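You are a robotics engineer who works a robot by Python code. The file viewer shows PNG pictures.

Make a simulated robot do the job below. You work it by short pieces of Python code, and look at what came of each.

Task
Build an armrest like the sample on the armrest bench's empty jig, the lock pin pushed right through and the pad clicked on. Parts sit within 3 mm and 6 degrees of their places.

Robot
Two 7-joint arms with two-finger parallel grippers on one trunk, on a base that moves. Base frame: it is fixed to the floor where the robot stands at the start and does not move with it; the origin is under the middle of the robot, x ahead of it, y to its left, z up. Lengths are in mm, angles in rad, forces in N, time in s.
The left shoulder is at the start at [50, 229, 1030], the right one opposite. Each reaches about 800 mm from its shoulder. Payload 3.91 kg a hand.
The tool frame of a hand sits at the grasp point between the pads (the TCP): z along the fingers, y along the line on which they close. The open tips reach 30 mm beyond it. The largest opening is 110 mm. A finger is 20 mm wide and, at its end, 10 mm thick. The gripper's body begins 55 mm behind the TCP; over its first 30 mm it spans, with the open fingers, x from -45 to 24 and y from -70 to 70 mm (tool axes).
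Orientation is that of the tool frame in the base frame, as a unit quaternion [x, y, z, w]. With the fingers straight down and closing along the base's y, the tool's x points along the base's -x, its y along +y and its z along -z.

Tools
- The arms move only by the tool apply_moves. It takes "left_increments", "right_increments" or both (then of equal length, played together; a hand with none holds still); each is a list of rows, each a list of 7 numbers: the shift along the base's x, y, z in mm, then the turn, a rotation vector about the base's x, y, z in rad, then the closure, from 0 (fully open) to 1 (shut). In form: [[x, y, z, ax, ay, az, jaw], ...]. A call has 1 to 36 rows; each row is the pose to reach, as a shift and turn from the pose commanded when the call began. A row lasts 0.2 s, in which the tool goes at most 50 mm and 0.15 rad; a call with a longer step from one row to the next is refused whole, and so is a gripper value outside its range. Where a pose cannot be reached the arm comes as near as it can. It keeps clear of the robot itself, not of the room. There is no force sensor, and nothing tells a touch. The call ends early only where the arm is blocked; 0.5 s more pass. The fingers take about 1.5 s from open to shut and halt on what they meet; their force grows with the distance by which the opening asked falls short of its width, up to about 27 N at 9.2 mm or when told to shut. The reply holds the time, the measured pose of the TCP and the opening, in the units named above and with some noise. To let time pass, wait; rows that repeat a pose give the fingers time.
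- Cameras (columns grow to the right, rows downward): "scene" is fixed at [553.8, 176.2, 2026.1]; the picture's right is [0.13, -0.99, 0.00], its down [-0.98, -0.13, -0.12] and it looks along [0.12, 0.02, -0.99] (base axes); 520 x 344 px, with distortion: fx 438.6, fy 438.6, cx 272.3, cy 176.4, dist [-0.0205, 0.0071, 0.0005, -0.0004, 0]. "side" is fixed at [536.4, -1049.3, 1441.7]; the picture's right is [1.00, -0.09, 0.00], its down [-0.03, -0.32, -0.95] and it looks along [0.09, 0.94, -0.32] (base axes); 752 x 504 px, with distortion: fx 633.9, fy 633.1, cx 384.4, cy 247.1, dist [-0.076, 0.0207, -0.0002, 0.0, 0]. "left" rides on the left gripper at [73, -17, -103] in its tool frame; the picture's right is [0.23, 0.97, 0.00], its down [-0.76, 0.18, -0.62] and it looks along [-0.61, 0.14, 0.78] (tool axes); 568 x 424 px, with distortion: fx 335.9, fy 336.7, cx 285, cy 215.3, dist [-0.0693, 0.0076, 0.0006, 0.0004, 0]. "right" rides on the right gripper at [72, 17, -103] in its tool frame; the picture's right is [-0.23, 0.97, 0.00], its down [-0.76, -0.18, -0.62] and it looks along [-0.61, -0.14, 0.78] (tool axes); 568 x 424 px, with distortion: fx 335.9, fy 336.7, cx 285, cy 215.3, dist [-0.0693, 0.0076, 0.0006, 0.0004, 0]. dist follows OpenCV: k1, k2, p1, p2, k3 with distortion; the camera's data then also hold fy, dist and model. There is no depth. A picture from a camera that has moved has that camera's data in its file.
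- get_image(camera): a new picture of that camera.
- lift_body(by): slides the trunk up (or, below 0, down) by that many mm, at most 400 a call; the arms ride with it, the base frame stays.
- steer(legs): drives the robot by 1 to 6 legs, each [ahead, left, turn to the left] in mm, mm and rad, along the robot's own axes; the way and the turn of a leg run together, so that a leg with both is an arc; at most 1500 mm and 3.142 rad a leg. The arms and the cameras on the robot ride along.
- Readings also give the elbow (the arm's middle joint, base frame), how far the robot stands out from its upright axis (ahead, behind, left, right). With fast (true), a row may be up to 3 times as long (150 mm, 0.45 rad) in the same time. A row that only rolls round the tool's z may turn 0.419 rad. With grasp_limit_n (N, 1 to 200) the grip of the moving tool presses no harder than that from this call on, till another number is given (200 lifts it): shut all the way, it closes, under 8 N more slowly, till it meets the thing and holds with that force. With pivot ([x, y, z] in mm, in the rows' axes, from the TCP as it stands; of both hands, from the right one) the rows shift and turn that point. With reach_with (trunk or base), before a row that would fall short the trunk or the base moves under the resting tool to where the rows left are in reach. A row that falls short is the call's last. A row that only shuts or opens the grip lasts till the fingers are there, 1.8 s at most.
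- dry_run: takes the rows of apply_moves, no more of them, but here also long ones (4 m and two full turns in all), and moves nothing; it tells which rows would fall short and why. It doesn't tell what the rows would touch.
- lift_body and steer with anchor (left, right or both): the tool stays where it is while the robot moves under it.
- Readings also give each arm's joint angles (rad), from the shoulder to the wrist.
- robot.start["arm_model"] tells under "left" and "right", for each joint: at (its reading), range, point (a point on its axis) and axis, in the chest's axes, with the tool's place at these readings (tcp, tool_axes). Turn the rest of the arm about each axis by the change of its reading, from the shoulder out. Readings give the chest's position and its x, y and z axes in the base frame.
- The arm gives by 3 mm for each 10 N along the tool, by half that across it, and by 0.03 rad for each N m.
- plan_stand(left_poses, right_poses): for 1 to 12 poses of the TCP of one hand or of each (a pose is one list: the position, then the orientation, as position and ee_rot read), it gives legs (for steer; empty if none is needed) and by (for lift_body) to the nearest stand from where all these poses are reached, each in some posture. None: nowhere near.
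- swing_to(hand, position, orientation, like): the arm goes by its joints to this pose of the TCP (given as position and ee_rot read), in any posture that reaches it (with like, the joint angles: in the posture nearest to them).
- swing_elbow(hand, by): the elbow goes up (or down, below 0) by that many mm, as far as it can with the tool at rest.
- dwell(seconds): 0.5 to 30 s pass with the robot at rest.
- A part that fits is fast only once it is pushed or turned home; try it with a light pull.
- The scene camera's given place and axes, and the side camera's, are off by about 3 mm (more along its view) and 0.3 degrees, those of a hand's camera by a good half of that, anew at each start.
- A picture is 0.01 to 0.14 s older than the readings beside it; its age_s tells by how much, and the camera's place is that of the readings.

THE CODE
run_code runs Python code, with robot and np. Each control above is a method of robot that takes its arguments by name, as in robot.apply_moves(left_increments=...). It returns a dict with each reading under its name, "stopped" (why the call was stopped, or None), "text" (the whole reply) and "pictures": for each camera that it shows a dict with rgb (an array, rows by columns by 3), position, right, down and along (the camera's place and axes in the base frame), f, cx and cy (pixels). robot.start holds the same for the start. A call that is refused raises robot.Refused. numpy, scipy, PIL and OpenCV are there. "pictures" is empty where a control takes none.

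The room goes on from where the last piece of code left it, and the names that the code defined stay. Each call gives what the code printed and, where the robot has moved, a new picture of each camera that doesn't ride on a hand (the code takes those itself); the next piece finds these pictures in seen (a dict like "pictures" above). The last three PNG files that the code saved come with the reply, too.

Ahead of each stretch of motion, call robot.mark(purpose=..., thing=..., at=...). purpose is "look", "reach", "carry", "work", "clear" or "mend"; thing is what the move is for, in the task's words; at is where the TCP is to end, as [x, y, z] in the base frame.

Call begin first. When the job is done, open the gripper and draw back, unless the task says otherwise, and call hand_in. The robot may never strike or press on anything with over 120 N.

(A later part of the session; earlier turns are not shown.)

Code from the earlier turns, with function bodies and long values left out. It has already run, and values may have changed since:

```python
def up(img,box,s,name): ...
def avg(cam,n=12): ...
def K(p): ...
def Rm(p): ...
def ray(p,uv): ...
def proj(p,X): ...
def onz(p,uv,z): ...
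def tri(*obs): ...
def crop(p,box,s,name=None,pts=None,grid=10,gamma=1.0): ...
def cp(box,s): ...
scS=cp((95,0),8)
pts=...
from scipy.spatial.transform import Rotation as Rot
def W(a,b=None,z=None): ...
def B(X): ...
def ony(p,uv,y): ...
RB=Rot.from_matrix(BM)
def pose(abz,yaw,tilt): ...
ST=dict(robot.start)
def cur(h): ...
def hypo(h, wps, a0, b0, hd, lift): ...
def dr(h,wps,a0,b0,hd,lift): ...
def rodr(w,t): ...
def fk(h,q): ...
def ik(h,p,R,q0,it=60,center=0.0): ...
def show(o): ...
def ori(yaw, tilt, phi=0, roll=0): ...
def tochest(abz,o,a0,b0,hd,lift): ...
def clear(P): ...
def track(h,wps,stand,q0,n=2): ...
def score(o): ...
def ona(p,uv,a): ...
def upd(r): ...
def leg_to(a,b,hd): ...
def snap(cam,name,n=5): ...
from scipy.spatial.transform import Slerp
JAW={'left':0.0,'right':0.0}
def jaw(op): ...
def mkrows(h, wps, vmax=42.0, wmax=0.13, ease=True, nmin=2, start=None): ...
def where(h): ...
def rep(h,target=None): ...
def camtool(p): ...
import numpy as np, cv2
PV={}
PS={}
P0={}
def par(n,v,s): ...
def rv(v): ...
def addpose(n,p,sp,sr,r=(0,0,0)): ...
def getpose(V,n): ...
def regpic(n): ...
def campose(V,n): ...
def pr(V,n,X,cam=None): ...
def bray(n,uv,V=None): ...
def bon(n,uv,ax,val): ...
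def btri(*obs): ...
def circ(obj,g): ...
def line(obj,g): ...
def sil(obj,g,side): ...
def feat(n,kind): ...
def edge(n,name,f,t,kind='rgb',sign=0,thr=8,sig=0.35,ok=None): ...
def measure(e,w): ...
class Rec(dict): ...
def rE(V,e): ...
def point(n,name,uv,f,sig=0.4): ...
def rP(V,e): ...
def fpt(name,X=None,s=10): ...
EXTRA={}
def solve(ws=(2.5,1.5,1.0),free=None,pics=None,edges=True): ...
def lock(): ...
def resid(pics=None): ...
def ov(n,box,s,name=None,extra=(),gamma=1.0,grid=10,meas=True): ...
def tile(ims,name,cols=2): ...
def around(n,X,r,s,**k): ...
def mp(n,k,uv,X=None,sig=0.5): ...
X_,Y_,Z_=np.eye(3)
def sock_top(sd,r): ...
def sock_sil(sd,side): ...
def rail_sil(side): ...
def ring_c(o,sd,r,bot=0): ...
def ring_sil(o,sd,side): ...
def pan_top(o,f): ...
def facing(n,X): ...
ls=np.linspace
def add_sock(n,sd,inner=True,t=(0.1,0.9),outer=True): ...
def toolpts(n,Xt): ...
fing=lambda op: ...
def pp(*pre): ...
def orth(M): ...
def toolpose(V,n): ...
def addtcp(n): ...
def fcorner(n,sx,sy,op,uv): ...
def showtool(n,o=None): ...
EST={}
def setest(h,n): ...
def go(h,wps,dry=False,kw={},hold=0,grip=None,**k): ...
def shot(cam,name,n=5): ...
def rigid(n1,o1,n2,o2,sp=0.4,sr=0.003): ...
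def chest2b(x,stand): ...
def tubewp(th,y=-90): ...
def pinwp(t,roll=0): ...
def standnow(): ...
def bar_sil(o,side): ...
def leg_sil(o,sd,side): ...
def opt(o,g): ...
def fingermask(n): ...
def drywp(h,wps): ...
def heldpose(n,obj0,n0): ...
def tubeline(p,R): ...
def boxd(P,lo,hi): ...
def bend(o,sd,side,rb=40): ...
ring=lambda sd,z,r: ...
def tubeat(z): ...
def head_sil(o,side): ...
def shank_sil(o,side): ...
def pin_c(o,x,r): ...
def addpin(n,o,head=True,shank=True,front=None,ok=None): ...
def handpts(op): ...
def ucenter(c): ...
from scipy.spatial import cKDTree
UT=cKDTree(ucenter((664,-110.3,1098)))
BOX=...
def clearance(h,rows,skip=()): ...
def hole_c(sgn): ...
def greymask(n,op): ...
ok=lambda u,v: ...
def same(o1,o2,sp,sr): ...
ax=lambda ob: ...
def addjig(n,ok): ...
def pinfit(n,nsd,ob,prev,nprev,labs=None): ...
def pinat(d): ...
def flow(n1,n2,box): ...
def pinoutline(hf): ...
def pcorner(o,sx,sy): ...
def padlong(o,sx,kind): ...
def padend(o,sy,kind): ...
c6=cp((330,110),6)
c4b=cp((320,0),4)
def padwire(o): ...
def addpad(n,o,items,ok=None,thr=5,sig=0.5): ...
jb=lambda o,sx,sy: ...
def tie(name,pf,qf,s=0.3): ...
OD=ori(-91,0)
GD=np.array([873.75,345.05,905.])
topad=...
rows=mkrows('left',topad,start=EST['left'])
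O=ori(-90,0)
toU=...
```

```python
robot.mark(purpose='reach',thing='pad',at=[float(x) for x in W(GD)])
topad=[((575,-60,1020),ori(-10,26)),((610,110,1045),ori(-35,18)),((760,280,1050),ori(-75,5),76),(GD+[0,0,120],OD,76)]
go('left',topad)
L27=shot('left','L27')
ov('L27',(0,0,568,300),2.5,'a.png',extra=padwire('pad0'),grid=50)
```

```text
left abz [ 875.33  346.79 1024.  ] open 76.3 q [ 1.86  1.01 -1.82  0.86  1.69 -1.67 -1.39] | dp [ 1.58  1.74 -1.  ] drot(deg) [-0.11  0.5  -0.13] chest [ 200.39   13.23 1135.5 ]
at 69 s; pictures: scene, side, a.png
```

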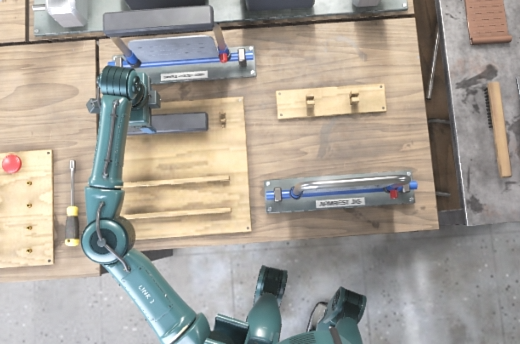

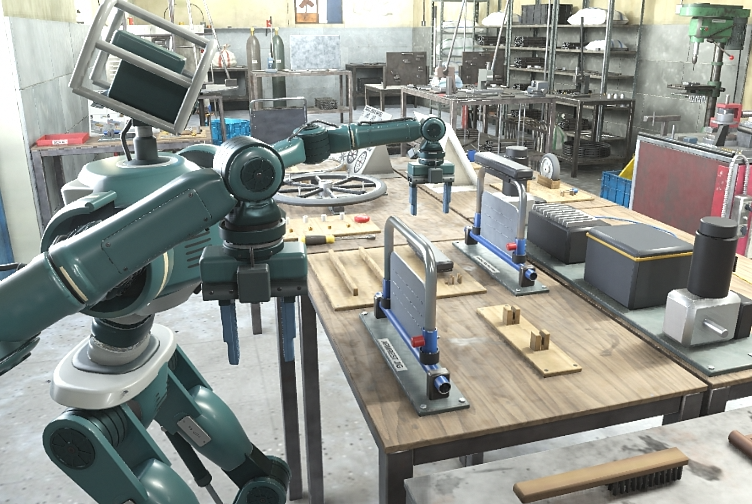

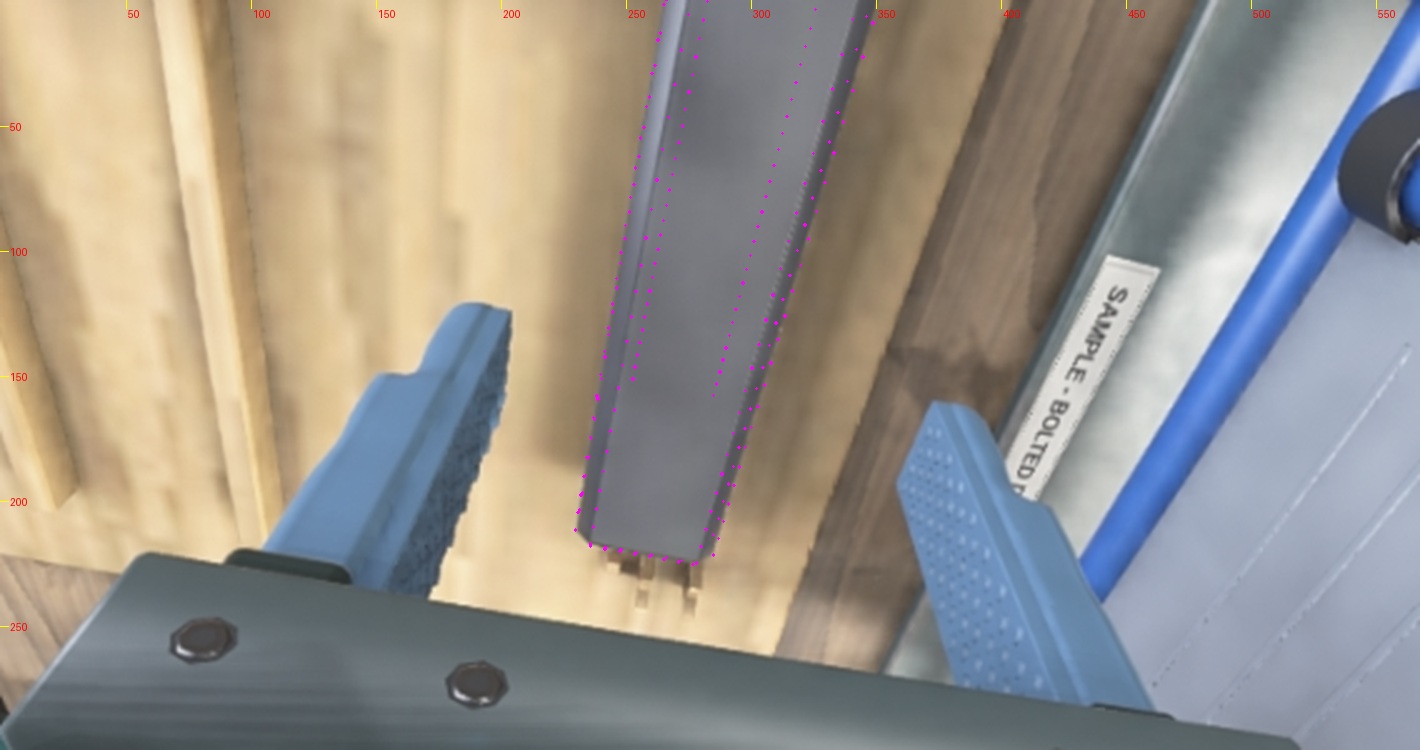

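```python
lock()
addpad('L27','pad0',[('L',-1,'cham'),('L',1,'cham'),('E',-1,'top')],sig=0.45)
solve(ws=(2,1.2,1));pp('pad0');resid(['L27']);showtool('L27',OD)
setest('left','L27');p,R=getpose(PV,'pad0');GD=np.array([p[0],p[1],905.]);OD=Rot.from_rotvec([0,0,PV['pad0.rz']])*ori(-90,0)
go('left',[(GD+[0,0,45],OD,72,35),(GD,OD,68,20)],grip=1.0)
L28=shot('left','L28');SD28=shot('side','SD28');SC28=shot('scene','SC28')
ov('L28',(0,0,568,300),2.5,'a.png',extra=padwire('pad0'),grid=50);ov('SD28',(395,205,470,285),10,'b.png',extra=padwire('pad0'))
```

```text
pad0.x=873.79(0.28) pad0.rx=0.10(0.09) pad0.y=345.03(0.29) pad0.ry=-0.02(0.11) pad0.z=903.27(0.38) pad0.rz=-0.99(0.08)
L27/pad0('L', -1, 'cham') n15/24 m-0.16 s0.29; L27/pad0('L', 1, 'cham') n19/24 m0.12 s0.12; L27/pad0('E', -1, 'top') n5/8 m-0.06 s0.35; 

tool L27 [ 874.59  346.45 1023.57] [-0.18  0.5  -0.17]
left abz [872.53 343.47 907.8 ] open 44.8 q [ 1.66  1.05 -1.88  0.95  1.74 -1.4  -1.34] | dp [-1.26 -1.57  2.8 ] drot(deg) [ 0.27 -0.52  0.51] chest [ 200.32   14.47 1131.4 ]
at 72 s; pictures: scene, side, a.png, b.png
```

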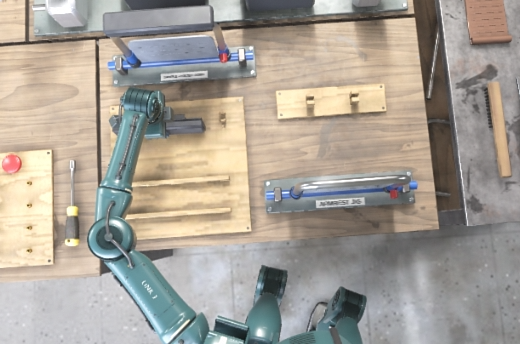

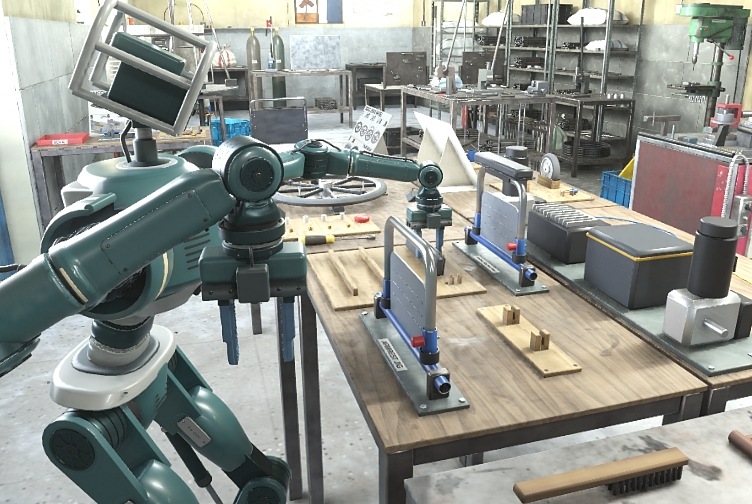

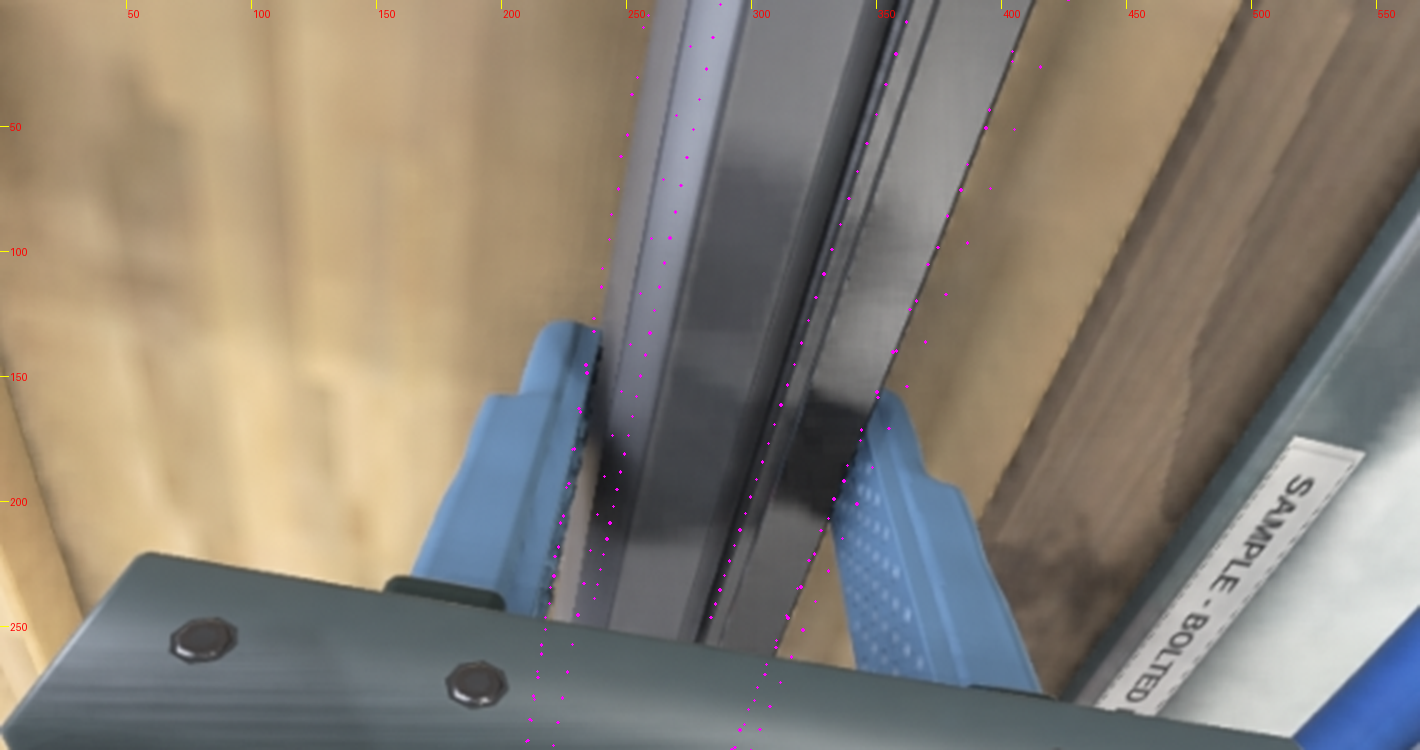

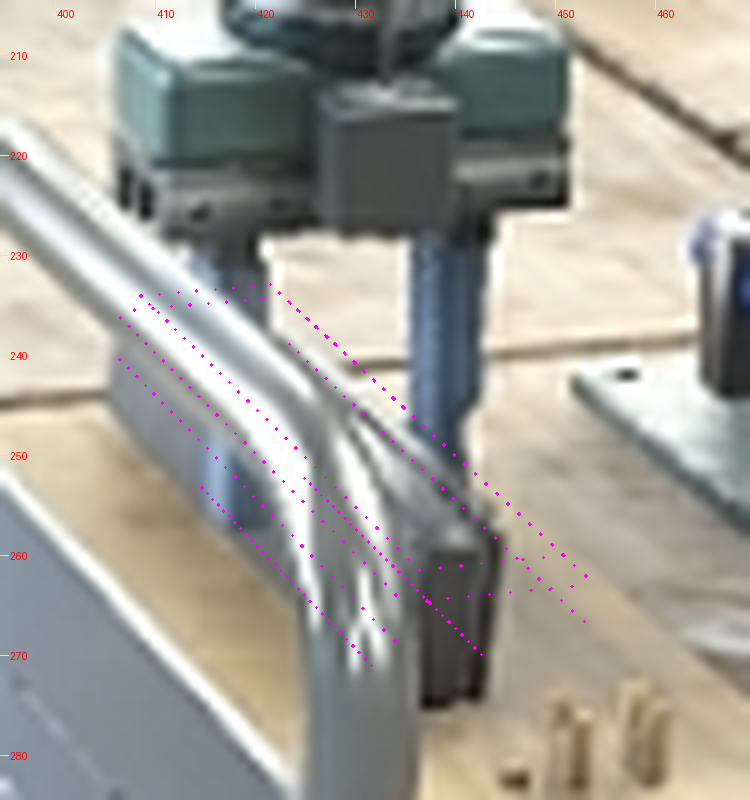

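```python
lock()
addpose('pad1',(851,345,885),5,0.04,r=(0,-np.pi/2,0))
tile([ov('SC28',(105,100,235,145),10,extra=padwire('pad1')),crop(SC28,(105,100,235,145),10)],'a.png',1)
ov('L28',(200,0,430,270),4.5,'b.png',extra=padwire('pad1'),gamma=0.7)
print(ST['trunk travel left (down, up)'],ST['right_joint angles']);rep('right')
```

```text
[-355.0, 148.0] [2.484, 1.445, -1.95, 1.958, -1.253, 2.014, -1.225]
right abz [ 364.56 -481.79 1118.2 ] open 50.4 q [ 2.48  1.45 -1.95  1.96 -1.25  2.01 -1.23] chest [ 200.32   14.47 1131.4 ]
at 72 s; pictures: a.png, b.png
```

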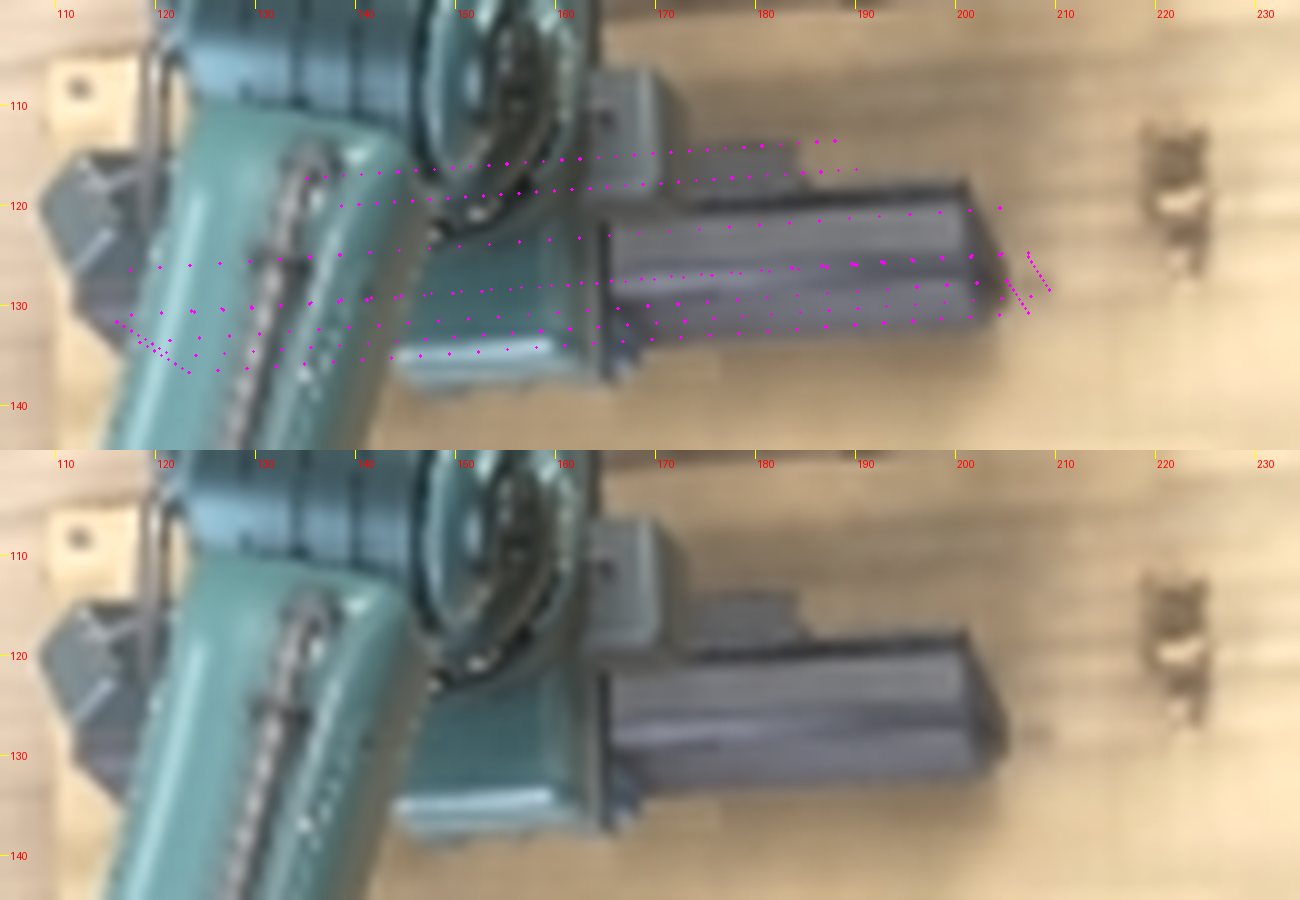

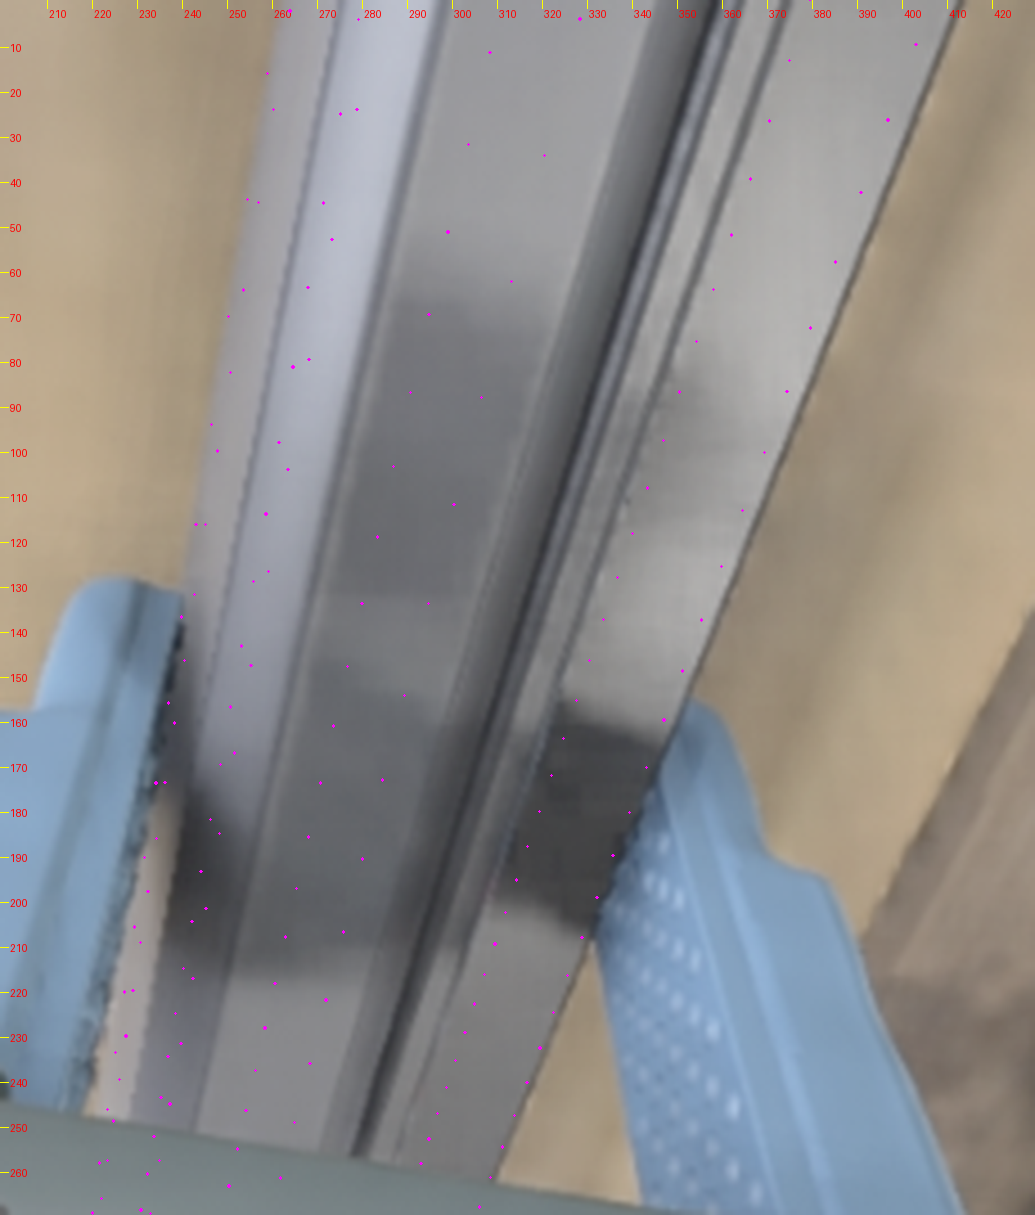

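```python
cL=cp((200,0),4.5)
def online(n,name,f,uvs,sig=0.7):
    def r(V):
        x=pr(V,n,f(V,None,ls(-0.1,1.1,49)));out=[]
        for uv in uvs:
            i=min(np.argmin(np.linalg.norm(x-uv,axis=1)),47);d=x[i+1]-x[i];d/=np.linalg.norm(d);w=np.array(uv)-x[i];out.append((d[0]*w[1]-d[1]*w[0])/sig)
        return np.array(out)
    EXTRA[n+name]=r
addpose('pad1',(851,354,885),6,(0.03,0.3,0.03),r=(0,-1.4,0))
for k in('x','y','z','rx','ry','rz'): PV['pad1.'+k]=P0['pad1.'+k]
for nm,f,uv in (('a',padlong('pad1',-1,'top'),[(276,2),(183,590)]),('b',padlong('pad1',1,'top'),[(334,2),(131,1100)]),('c',padlong('pad1',1,'cham'),[(436,2),(195,1110)]),('d',padlong('pad1',1,'bot'),[(655,2),(318,1140)]),('e',padlong('pad1',1,'chan'),[(955,2),(497,1180)])):
    online('L28',nm,f,[cL(*x) for x in uv])
cS=cp((105,100),10)
point('SC28','chanR',cS(797,141),opt('pad1',lambda V:(V['g.cw'],-V['g.cl'],-V['g.cz'])),0.5)
online('SC28','a',padlong('pad1',-1,'top'),[cS(700,347),cS(970,331)],0.5)
point('SC28','topR',cS(967,255),opt('pad1',lambda V:(V['g.Wt']/2+V['g.ch'],-V['g.Lt']/2,-V['g.ch'])),0.6)
EXTRA['chanz']=lambda V:np.array([(V['pad0.z']-V['g.cz']-860.3)/0.6])
solve(ws=(1,),free=['pad1','L28','g.c','g.sz'],pics=['L28','SC28','L15','L1']);pp('pad1','g.c','g.sz');showtool('L28',OD)
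p,R=getpose(PV,'pad1');print('top normal',R@Z_,'long',R@Y_)
CS=np.array([[19,0],[25,-6],[25,-18],[19,-24],[PV['g.cw'],-PV['g.cz']]]);CS=np.vstack([CS,CS[::-1]*[-1,1]])
print(np.array([p+R@[x,0,z] for x,z in CS])[:,[0,2]])
tile([ov('SC28',(150,100,220,145),12,extra=padwire('pad1')),ov('L28',(200,0,430,270),3.3,extra=padwire('pad1'),gamma=0.7),ov('SD28',(395,225,460,285),12,extra=padwire('pad1'))],'a.png')
```

```text
pad1.x=851.07(0.46) pad1.rx=-0.47(0.63) pad1.y=355.05(1.14) pad1.ry=-83.66(0.35) pad1.z=885.63(1.12) pad1.rz=-0.44(0.42)
g.ch=5.71(0.14) g.cw=13.75(0.59) g.cl=69.17(0.66) g.cz=43.14(0.54)
g.sz=18.65(0.23)

tool L28 [872.48 343.89 907.52] [ 0.24 -0.53  0.43]
top normal [-0.99  0.01  0.11] long [ 0.01  1.   -0.  ]
[[853.17 904.51]
 [859.79 909.81]
 [871.72 908.49]
 [877.02 901.86]
 [895.46 894.53]
 [892.42 867.2 ]
 [872.82 864.09]
 [866.2  858.79]
 [854.27 860.12]
 [848.97 866.74]]
at 72 s; pictures: a.png
```

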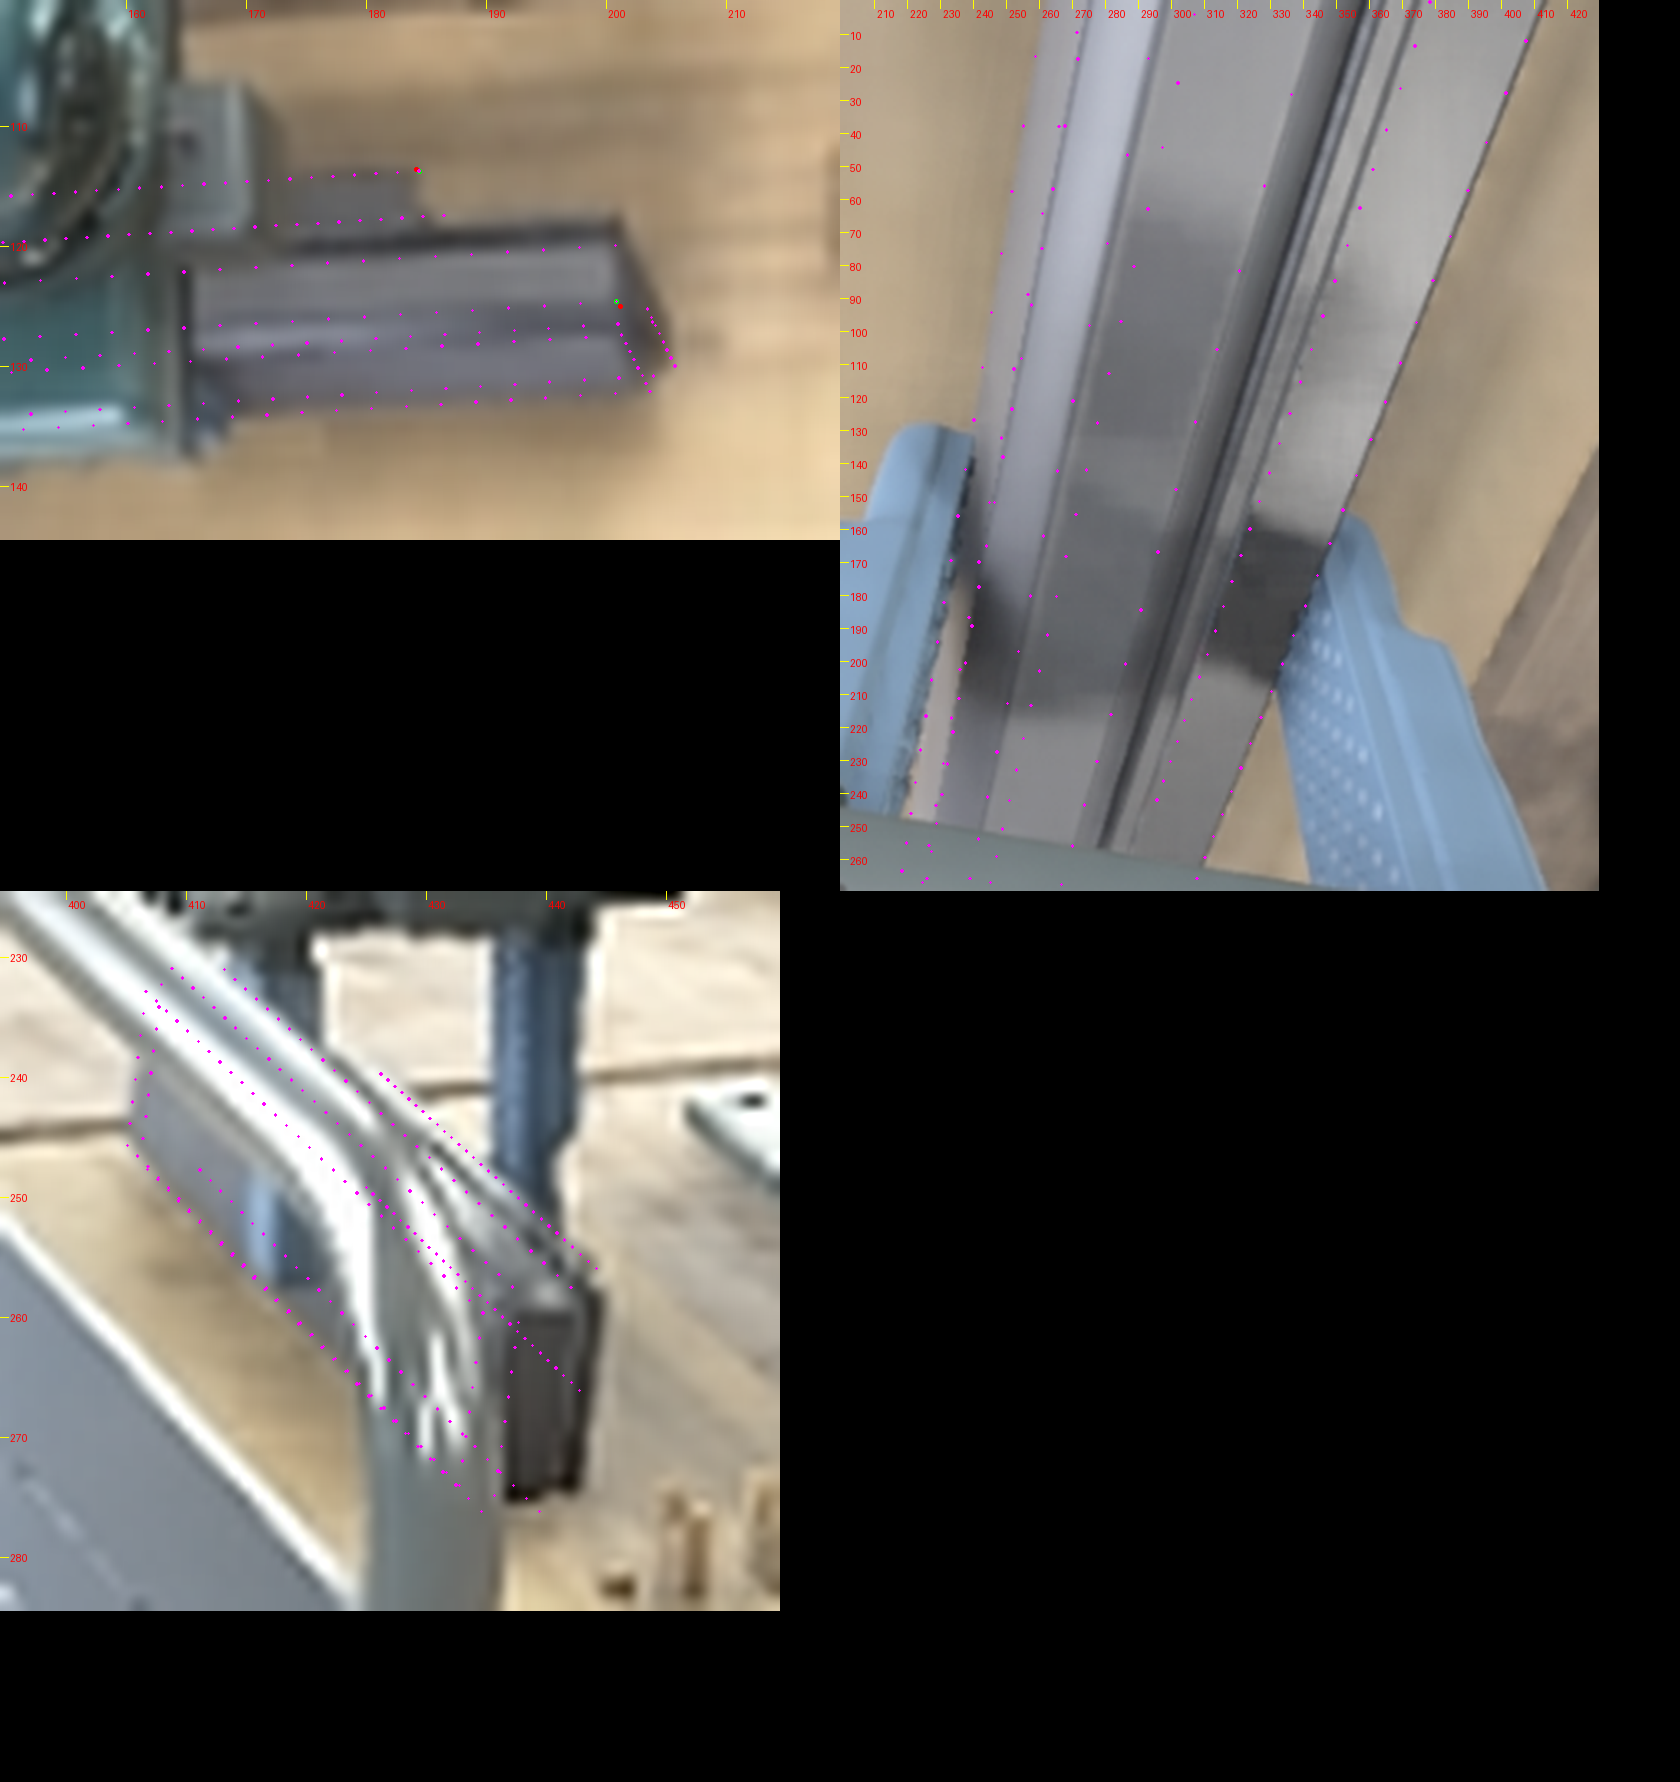

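```python
t28,R28=toolpose(PV,'L28');p,R=getpose(PV,'pad1')
PL_p=R28.T@(p-t28);PL_R=R28.T@R;print(PL_p,np.degrees(Rot.from_matrix(PL_R).as_euler('xyz')))
def padR(yaw,beta):   # pad axis y towards the robot (turned by yaw), top leaning to the right by beta
    return Rot.from_rotvec([0,0,np.radians(yaw)])*Rot.from_rotvec([np.radians(beta),0,0])*Rot.from_rotvec([0,0,np.pi/2])
def lefttool(c,Rp):
    Rt=Rp.as_matrix()@PL_R.T;return np.array(c)-Rt@PL_p,Rot.from_matrix(Rt)
def righttool(c,Rp,off=21,back=0): return np.array(c)+Rp.apply([0,off,3+back]),Rp*ori(-90,0)
def track2(h,wps,stand,q0,n=4):
    q=np.array(q0);out=[];Rh=Rot.from_rotvec([0,0,np.radians(stand[2])]);org=np.array([stand[0],stand[1],1029.6+stand[3]])
    for a,b in zip(wps[:-1],wps[1:]):
        sl=Slerp([0,1],Rot.concatenate([a[1],b[1]]))
        for s in np.arange(1,n+1)/n:
            q,e,mg,P=ik(h,Rh.inv().apply(np.array(a[0])*(1-s)+s*np.array(b[0])-org),(Rh.inv()*sl(s)).as_matrix(),q,14 if s<1 else 30,0.3)
        out.append((q,e,mg,P))
    return out
def hclear(w,op):
    P=w[0]+w[1].apply(handpts(op));d={k:boxd(P,*v) for k,v in BOX.items() if k!='pad'};d['tube']=UT.query(P)[0].min()-9.5;return int(min(d.values()))
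sn=standnow();qL=ST['left_joint angles'];qRn=ST['right_joint angles']
for c in ((700,120,1150),(690,60,1180),(680,0,1190),(660,200,1100)):
  for yaw in (-20,0,20):
    for beta in (30,45):
        Rp=padR(yaw,beta);l=lefttool(c,Rp);r=righttool(c,Rp);rb=righttool(c,Rp,back=60)
        ol=track2('left',[where('left'),(np.array([820,320,1050]),where('left')[1]),l],sn,qL)
        orr=track2('right',[where('right'),(np.array([520,-250,1220]),ori(-40,0,0,30)),rb,r],sn,qRn)
        print(c,yaw,beta,'L',score(ol),hclear(l,45),'R',score(orr[1:]),hclear(r,72),hclear(rb,72))
```

```text
[ 10.85 -21.72  21.74] [177.49  83.12  87.53]
(700, 120, 1150) -20 30 L (0, 0.27, 369) 122 R (0, 0.02, 125) 76 91
(700, 120, 1150) -20 45 L (0, 0.27, 356) 119 R (0, 0.2, 139) 56 76
(700, 120, 1150) 0 30 L (0, 0.27, 361) 123 R (49, 0.0, 119) 74 86
(700, 120, 1150) 0 45 L (0, 0.27, 348) 120 R (0, 0.12, 128) 54 70
(700, 120, 1150) 20 30 L (0, 0.27, 323) 124 R (232, 0.0, 120) 70 84
(700, 120, 1150) 20 45 L (0, 0.27, 322) 123 R (190, 0.0, 117) 52 74
(690, 60, 1180) -20 30 L (0, 0.27, 344) 92 R (0, 0.22, 150) 53 84
(690, 60, 1180) -20 45 L (0, 0.27, 332) 97 R (0, 0.38, 166) 53 70
(690, 60, 1180) 0 30 L (0, 0.27, 328) 91 R (0, 0.16, 140) 49 82
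(690, 60, 1180) 0 45 L (0, 0.27, 322) 97 R (0, 0.3, 150) 50 68
(690, 60, 1180) 20 30 L (0, 0.27, 287) 88 R (178, 0.0, 124) 44 82
(690, 60, 1180) 20 45 L (0, 0.27, 295) 98 R (8, 0.01, 120) 46 68
(680, 0, 1190) -20 30 L (0, 0.27, 318) 55 R (0, 0.4, 176) 36 89
(680, 0, 1190) -20 45 L (0, 0.27, 308) 69 R (0, 0.55, 187) 33 74
(680, 0, 1190) 0 30 L (0, 0.27, 296) 53 R (0, 0.35, 164) 36 88
(680, 0, 1190) 0 45 L (0, 0.27, 296) 66 R (0, 0.47, 177) 32 73
(680, 0, 1190) 20 30 L (0, 0.27, 252) 51 R (1, 0.0, 129) 36 88
(680, 0, 1190) 20 45 L (0, 0.27, 268) 63 R (0, 0.13, 141) 31 73
(660, 200, 1100) -20 30 L (0, 0.27, 378) 166 R (103, 0.0, 119) 110 117
(660, 200, 1100) -20 45 L (0, 0.27, 378) 165 R (0, 0.04, 119) 91 91
(660, 200, 1100) 0 30 L (0, 0.27, 378) 171 R (127, 0.0, 116) 101 106
(660, 200, 1100) 0 45 L (0, 0.27, 369) 171 R (1, 0.0, 112) 76 73
(660, 200, 1100) 20 30 L (0, 0.27, 356) 171 R (248, 0.0, 114) 93 100
(660, 200, 1100) 20 45 L (0, 0.27, 342) 172 R (131, 0.0, 112) 70 68
at 72 s; pictures: none, as the robot has not moved
```

```python
C=np.array([700,85,1170.]);Rp=padR(-20,45)
l=lefttool(C,Rp);rb=righttool(C,Rp,back=75)
def drywp2(wl,wr,jl,jr):
    d={}
    for h,wps,j in (('left',wl,jl),('right',wr,jr)):
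        p0,r0=EST.get(h) or cur(h)
        d[h+'_increments']=[[float(x) for x in np.r_[W(w[0])-p0,((RB*w[1])*r0.inv()).as_rotvec(),j]] for w in wps]
    print(robot.dry_run(**d)['text'])
EST['right']=None
wl0=(GD+[0,0,45],OD);wl1=(np.array([820,300,1070.]),Slerp([0,1],Rot.concatenate([OD,l[1]]))(0.35))
r0w=where('right');wr0=(np.array([430,-420,1160.]),Slerp([0,1],Rot.concatenate([r0w[1],rb[1]]))(0.2));wr1=(np.array([580,-220,1225.]),Slerp([0,1],Rot.concatenate([r0w[1],rb[1]]))(0.65))
for off in (21,28,36):
    r=righttool(C,Rp,off=off)
    drywp2([wl0,wl1,l,l],[wr0,wr1,rb,r],1.0,jaw(70))
PLh=l[0]+l[1].apply(handpts(45));r=righttool(C,Rp,off=21);PRh=r[0]+r[1].apply(handpts(70));print(cKDTree(PLh).query(PRh)[0].min())
O=ori(-90,0);HC=np.array([663.7,-110.5+21,1163.])
drywp2([wl0,wl1,l,l,(l[0]-70*l[1].apply(Z_),l[1]),(np.array([720,300,1200.]),l[1]),(np.array([720,300,1200.]),l[1]),(np.array([720,300,1200.]),l[1])],[wr0,wr1,rb,r,r,(np.array([680,-20,1205.]),Slerp([0,1],Rot.concatenate([r[1],O]))(0.6)),(HC,O),(HC-[0,0,40],O)],1.0,jaw(70))
```

```text
every row is in reach
every row is in reach
every row is in reach
8.324000677023683
every row is in reach
at 72 s; pictures: scene, side
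```

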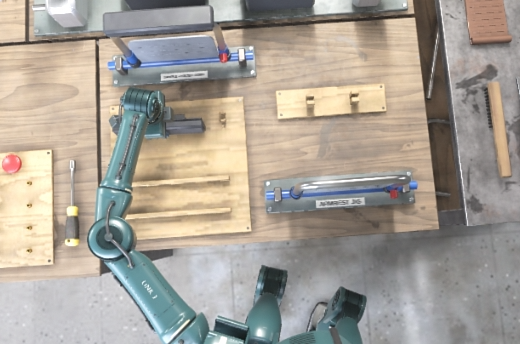

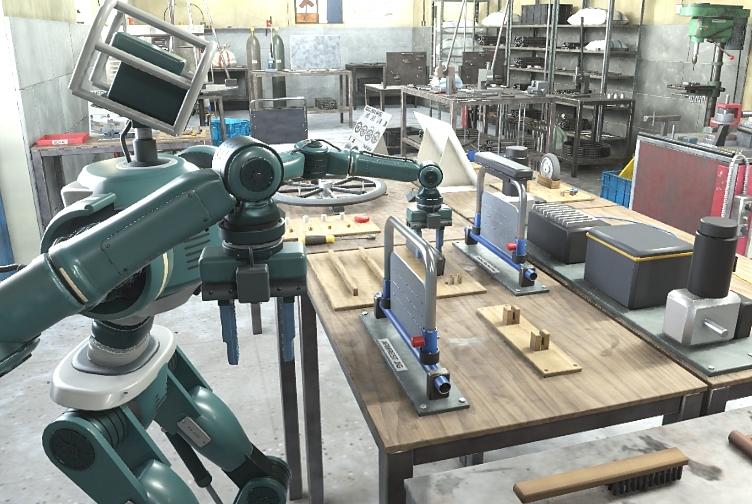

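```python
robot.mark(purpose='mend',thing='pad',at=[float(x) for x in W(l[0])])
go('left',[(GD+[0,0,45],OD,None,14)])
L29=shot('left','L29')
tile([crop(L28,(200,0,430,270),3,gamma=0.7),crop(L29,(200,0,430,270),3,gamma=0.7)],'a.png')
```

```text
left abz [872.79 343.21 950.3 ] open 44.5 q [ 1.74  1.05 -1.84  0.96  1.71 -1.51 -1.34] | dp [-1.   -1.82  0.3 ] drot(deg) [ 0.29 -0.36  0.18] chest [ 201.28   15.19 1132.5 ]
at 74 s; pictures: scene, side, a.png
```

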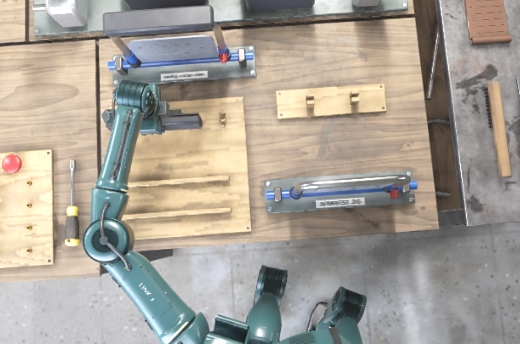

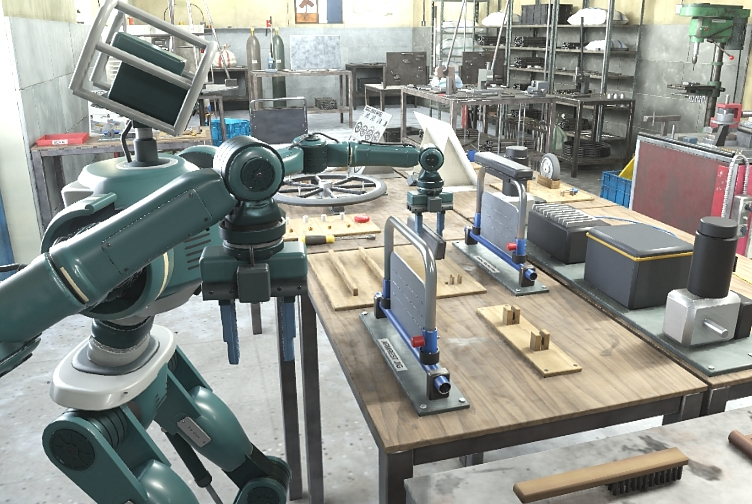

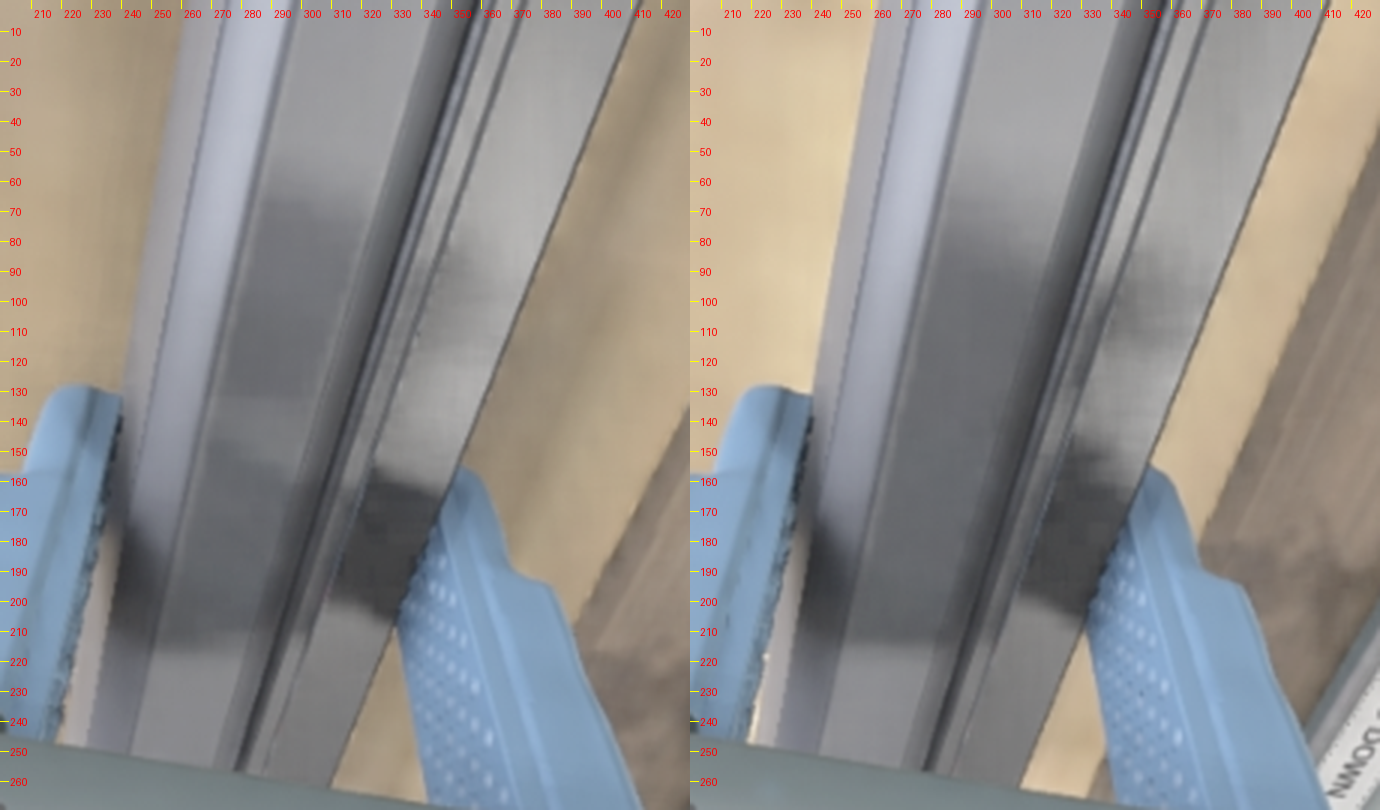

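```python
def resample(rows,n):
    a=np.vstack([np.r_[np.zeros(6),rows[0][6]],rows]);s=np.linspace(0,len(rows),n+1)[1:]
    return [[float(np.interp(x,np.arange(len(a)),a[:,k])) for k in range(7)] for x in s]
def go2(wl,wr,dry=False,**k):
    rl=mkrows('left',wl,start=EST.get('left') or cur('left'),**k);rr=mkrows('right',wr,start=EST.get('right') or cur('right'),**k)
    n=max(len(rl),len(rr));rl=resample(rl,n);rr=resample(rr,n)
    if dry: print(n,robot.dry_run(left_increments=rl,right_increments=rr)['text']);return rl,rr
    r=upd(robot.apply_moves(left_increments=rl,right_increments=rr))
    for h,w,rows in (('left',wl,rl),('right',wr,rr)):
        JAW[h]=rows[-1][6];EST[h]=(W(w[-1][0]),RB*w[-1][1]) if not r.get('stopped') else None;rep(h,w[-1])
EST['right']=cur('right');JAW['right']=jaw(50)
rb=righttool(C,Rp,off=22,back=75)
WL=[wl1,(l[0],l[1],None,30)];WR=[wr0+(60,),wr1+(74,),(rb[0],rb[1],74,30)]
rl,rr=go2(WL,WR,dry=True);clearance('left',rl,skip=('pad',));clearance('right',rr,skip=('pad',))
padpts=np.array([[x,y,z] for x,z in CS for y in ls(-120,120,9)])
p0,r0=EST['left'];p1,r1=EST['right'];o=[]
for a,b in zip(rl,rr):
    t=B(p0+a[:3]);Rt=(RB.inv()*Rot.from_rotvec(a[3:6])*r0);P=t+Rt.apply(PL_p+padpts@PL_R.T)
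    t2=B(p1+b[:3]);R2=(RB.inv()*Rot.from_rotvec(b[3:6])*r1);Q=t2+R2.apply(handpts(74))
    o.append((int(min(UT.query(P)[0].min()-9.5,boxd(P,*BOX['sample']),boxd(P,*BOX['board']))),int(cKDTree(np.vstack([P,t+Rt.apply(handpts(45))])).query(Q)[0].min())))
print(o)
```

```text
20 every row is in reach
['sample 64', 'sample 67', 'sample 73', 'sample 79', 'sample 85', 'sample 93', 'sample 102', 'sample 112', 'sample 122', 'sample 133', 'sample 144', 'sample 156', 'sample 168', 'sample 180', 'tube 171', 'tube 155', 'tube 139', 'tube 126', 'tube 116', 'tube 111']
['jig 315', 'tube 296', 'tube 259', 'tube 224', 'tube 191', 'tube 162', 'tube 140', 'tube 125', 'tube 118', 'tube 112', 'tube 100', 'tube 91', 'tube 83', 'tube 77', 'tube 71', 'tube 67', 'tube 65', 'tube 68', 'tube 73', 'tube 77']
[(52, 805), (69, 779), (91, 736), (111, 686), (120, 633), (122, 581), (124, 530), (127, 481), (130, 434), (134, 391), (138, 349), (142, 308), (147, 265), (152, 220), (151, 178), (136, 136), (119, 94), (106, 56), (97, 33), (92, 22)]
at 74 s; pictures: scene, side
```

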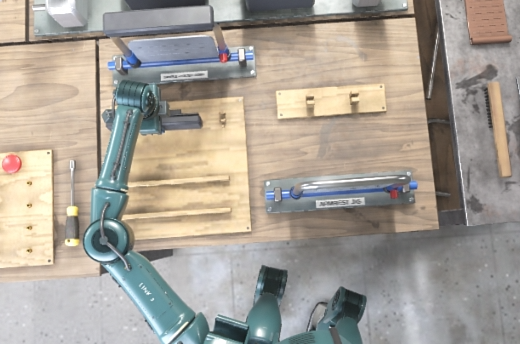

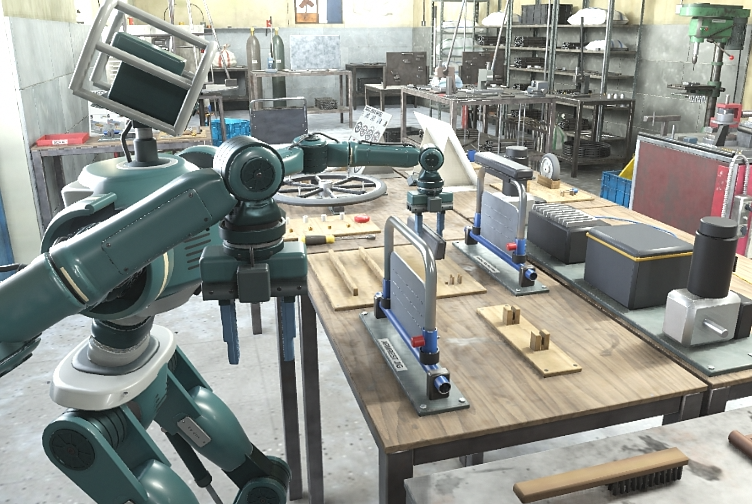

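```python
rb=righttool(C,Rp,off=22,back=135)
wr1=(np.array([560,-230,1245.]),wr1[1])
WR=[wr0+(60,),wr1+(74,),(rb[0],rb[1],74,30)]
rl,rr=go2(WL,WR,dry=True)
robot.mark(purpose='mend',thing='pad',at=[float(x) for x in W(l[0])])
go2(WL,WR)
L30=shot('left','L30');R30=shot('right','R30');SC30=shot('scene','SC30');SD30=shot('side','SD30')
p,R=heldpose('L30','pad1','L28');addpose('pad2',p,3,0.02,r=Rot.from_matrix(R).as_rotvec())
ov('R30',(0,0,568,300),2.5,'a.png',extra=padwire('pad2'),grid=50);ov('L30',(0,0,568,300),2.5,'b.png',extra=padwire('pad2'),grid=50)
u,v=pr(PV,'SC30',p)[0].astype(int);ov('SC30',(u-80,v-80,u+80,v+80),7,'c.png',extra=padwire('pad2'))
```

```text
19 every row is in reach
left abz [ 719.54  108.3  1173.7 ] open 44.3 q [ 2.09  1.07 -1.68  1.51  2.38 -1.59  0.58] | dp [-1.18 -1.59  0.06] drot(deg) [ 0.28 -0.1  -0.21] chest [ 200.97   15.15 1136.7 ]
right abz [ 647.61    1.95 1267.8 ] open 73.5 q [ 2.13  0.13 -1.48  1.26 -0.81  1.14 -1.94] | dp [1.66 1.12 0.22] drot(deg) [0.15 0.33 0.13] chest [ 200.97   15.15 1136.7 ]
at 78 s; pictures: scene, side, a.png, b.png, c.png
```

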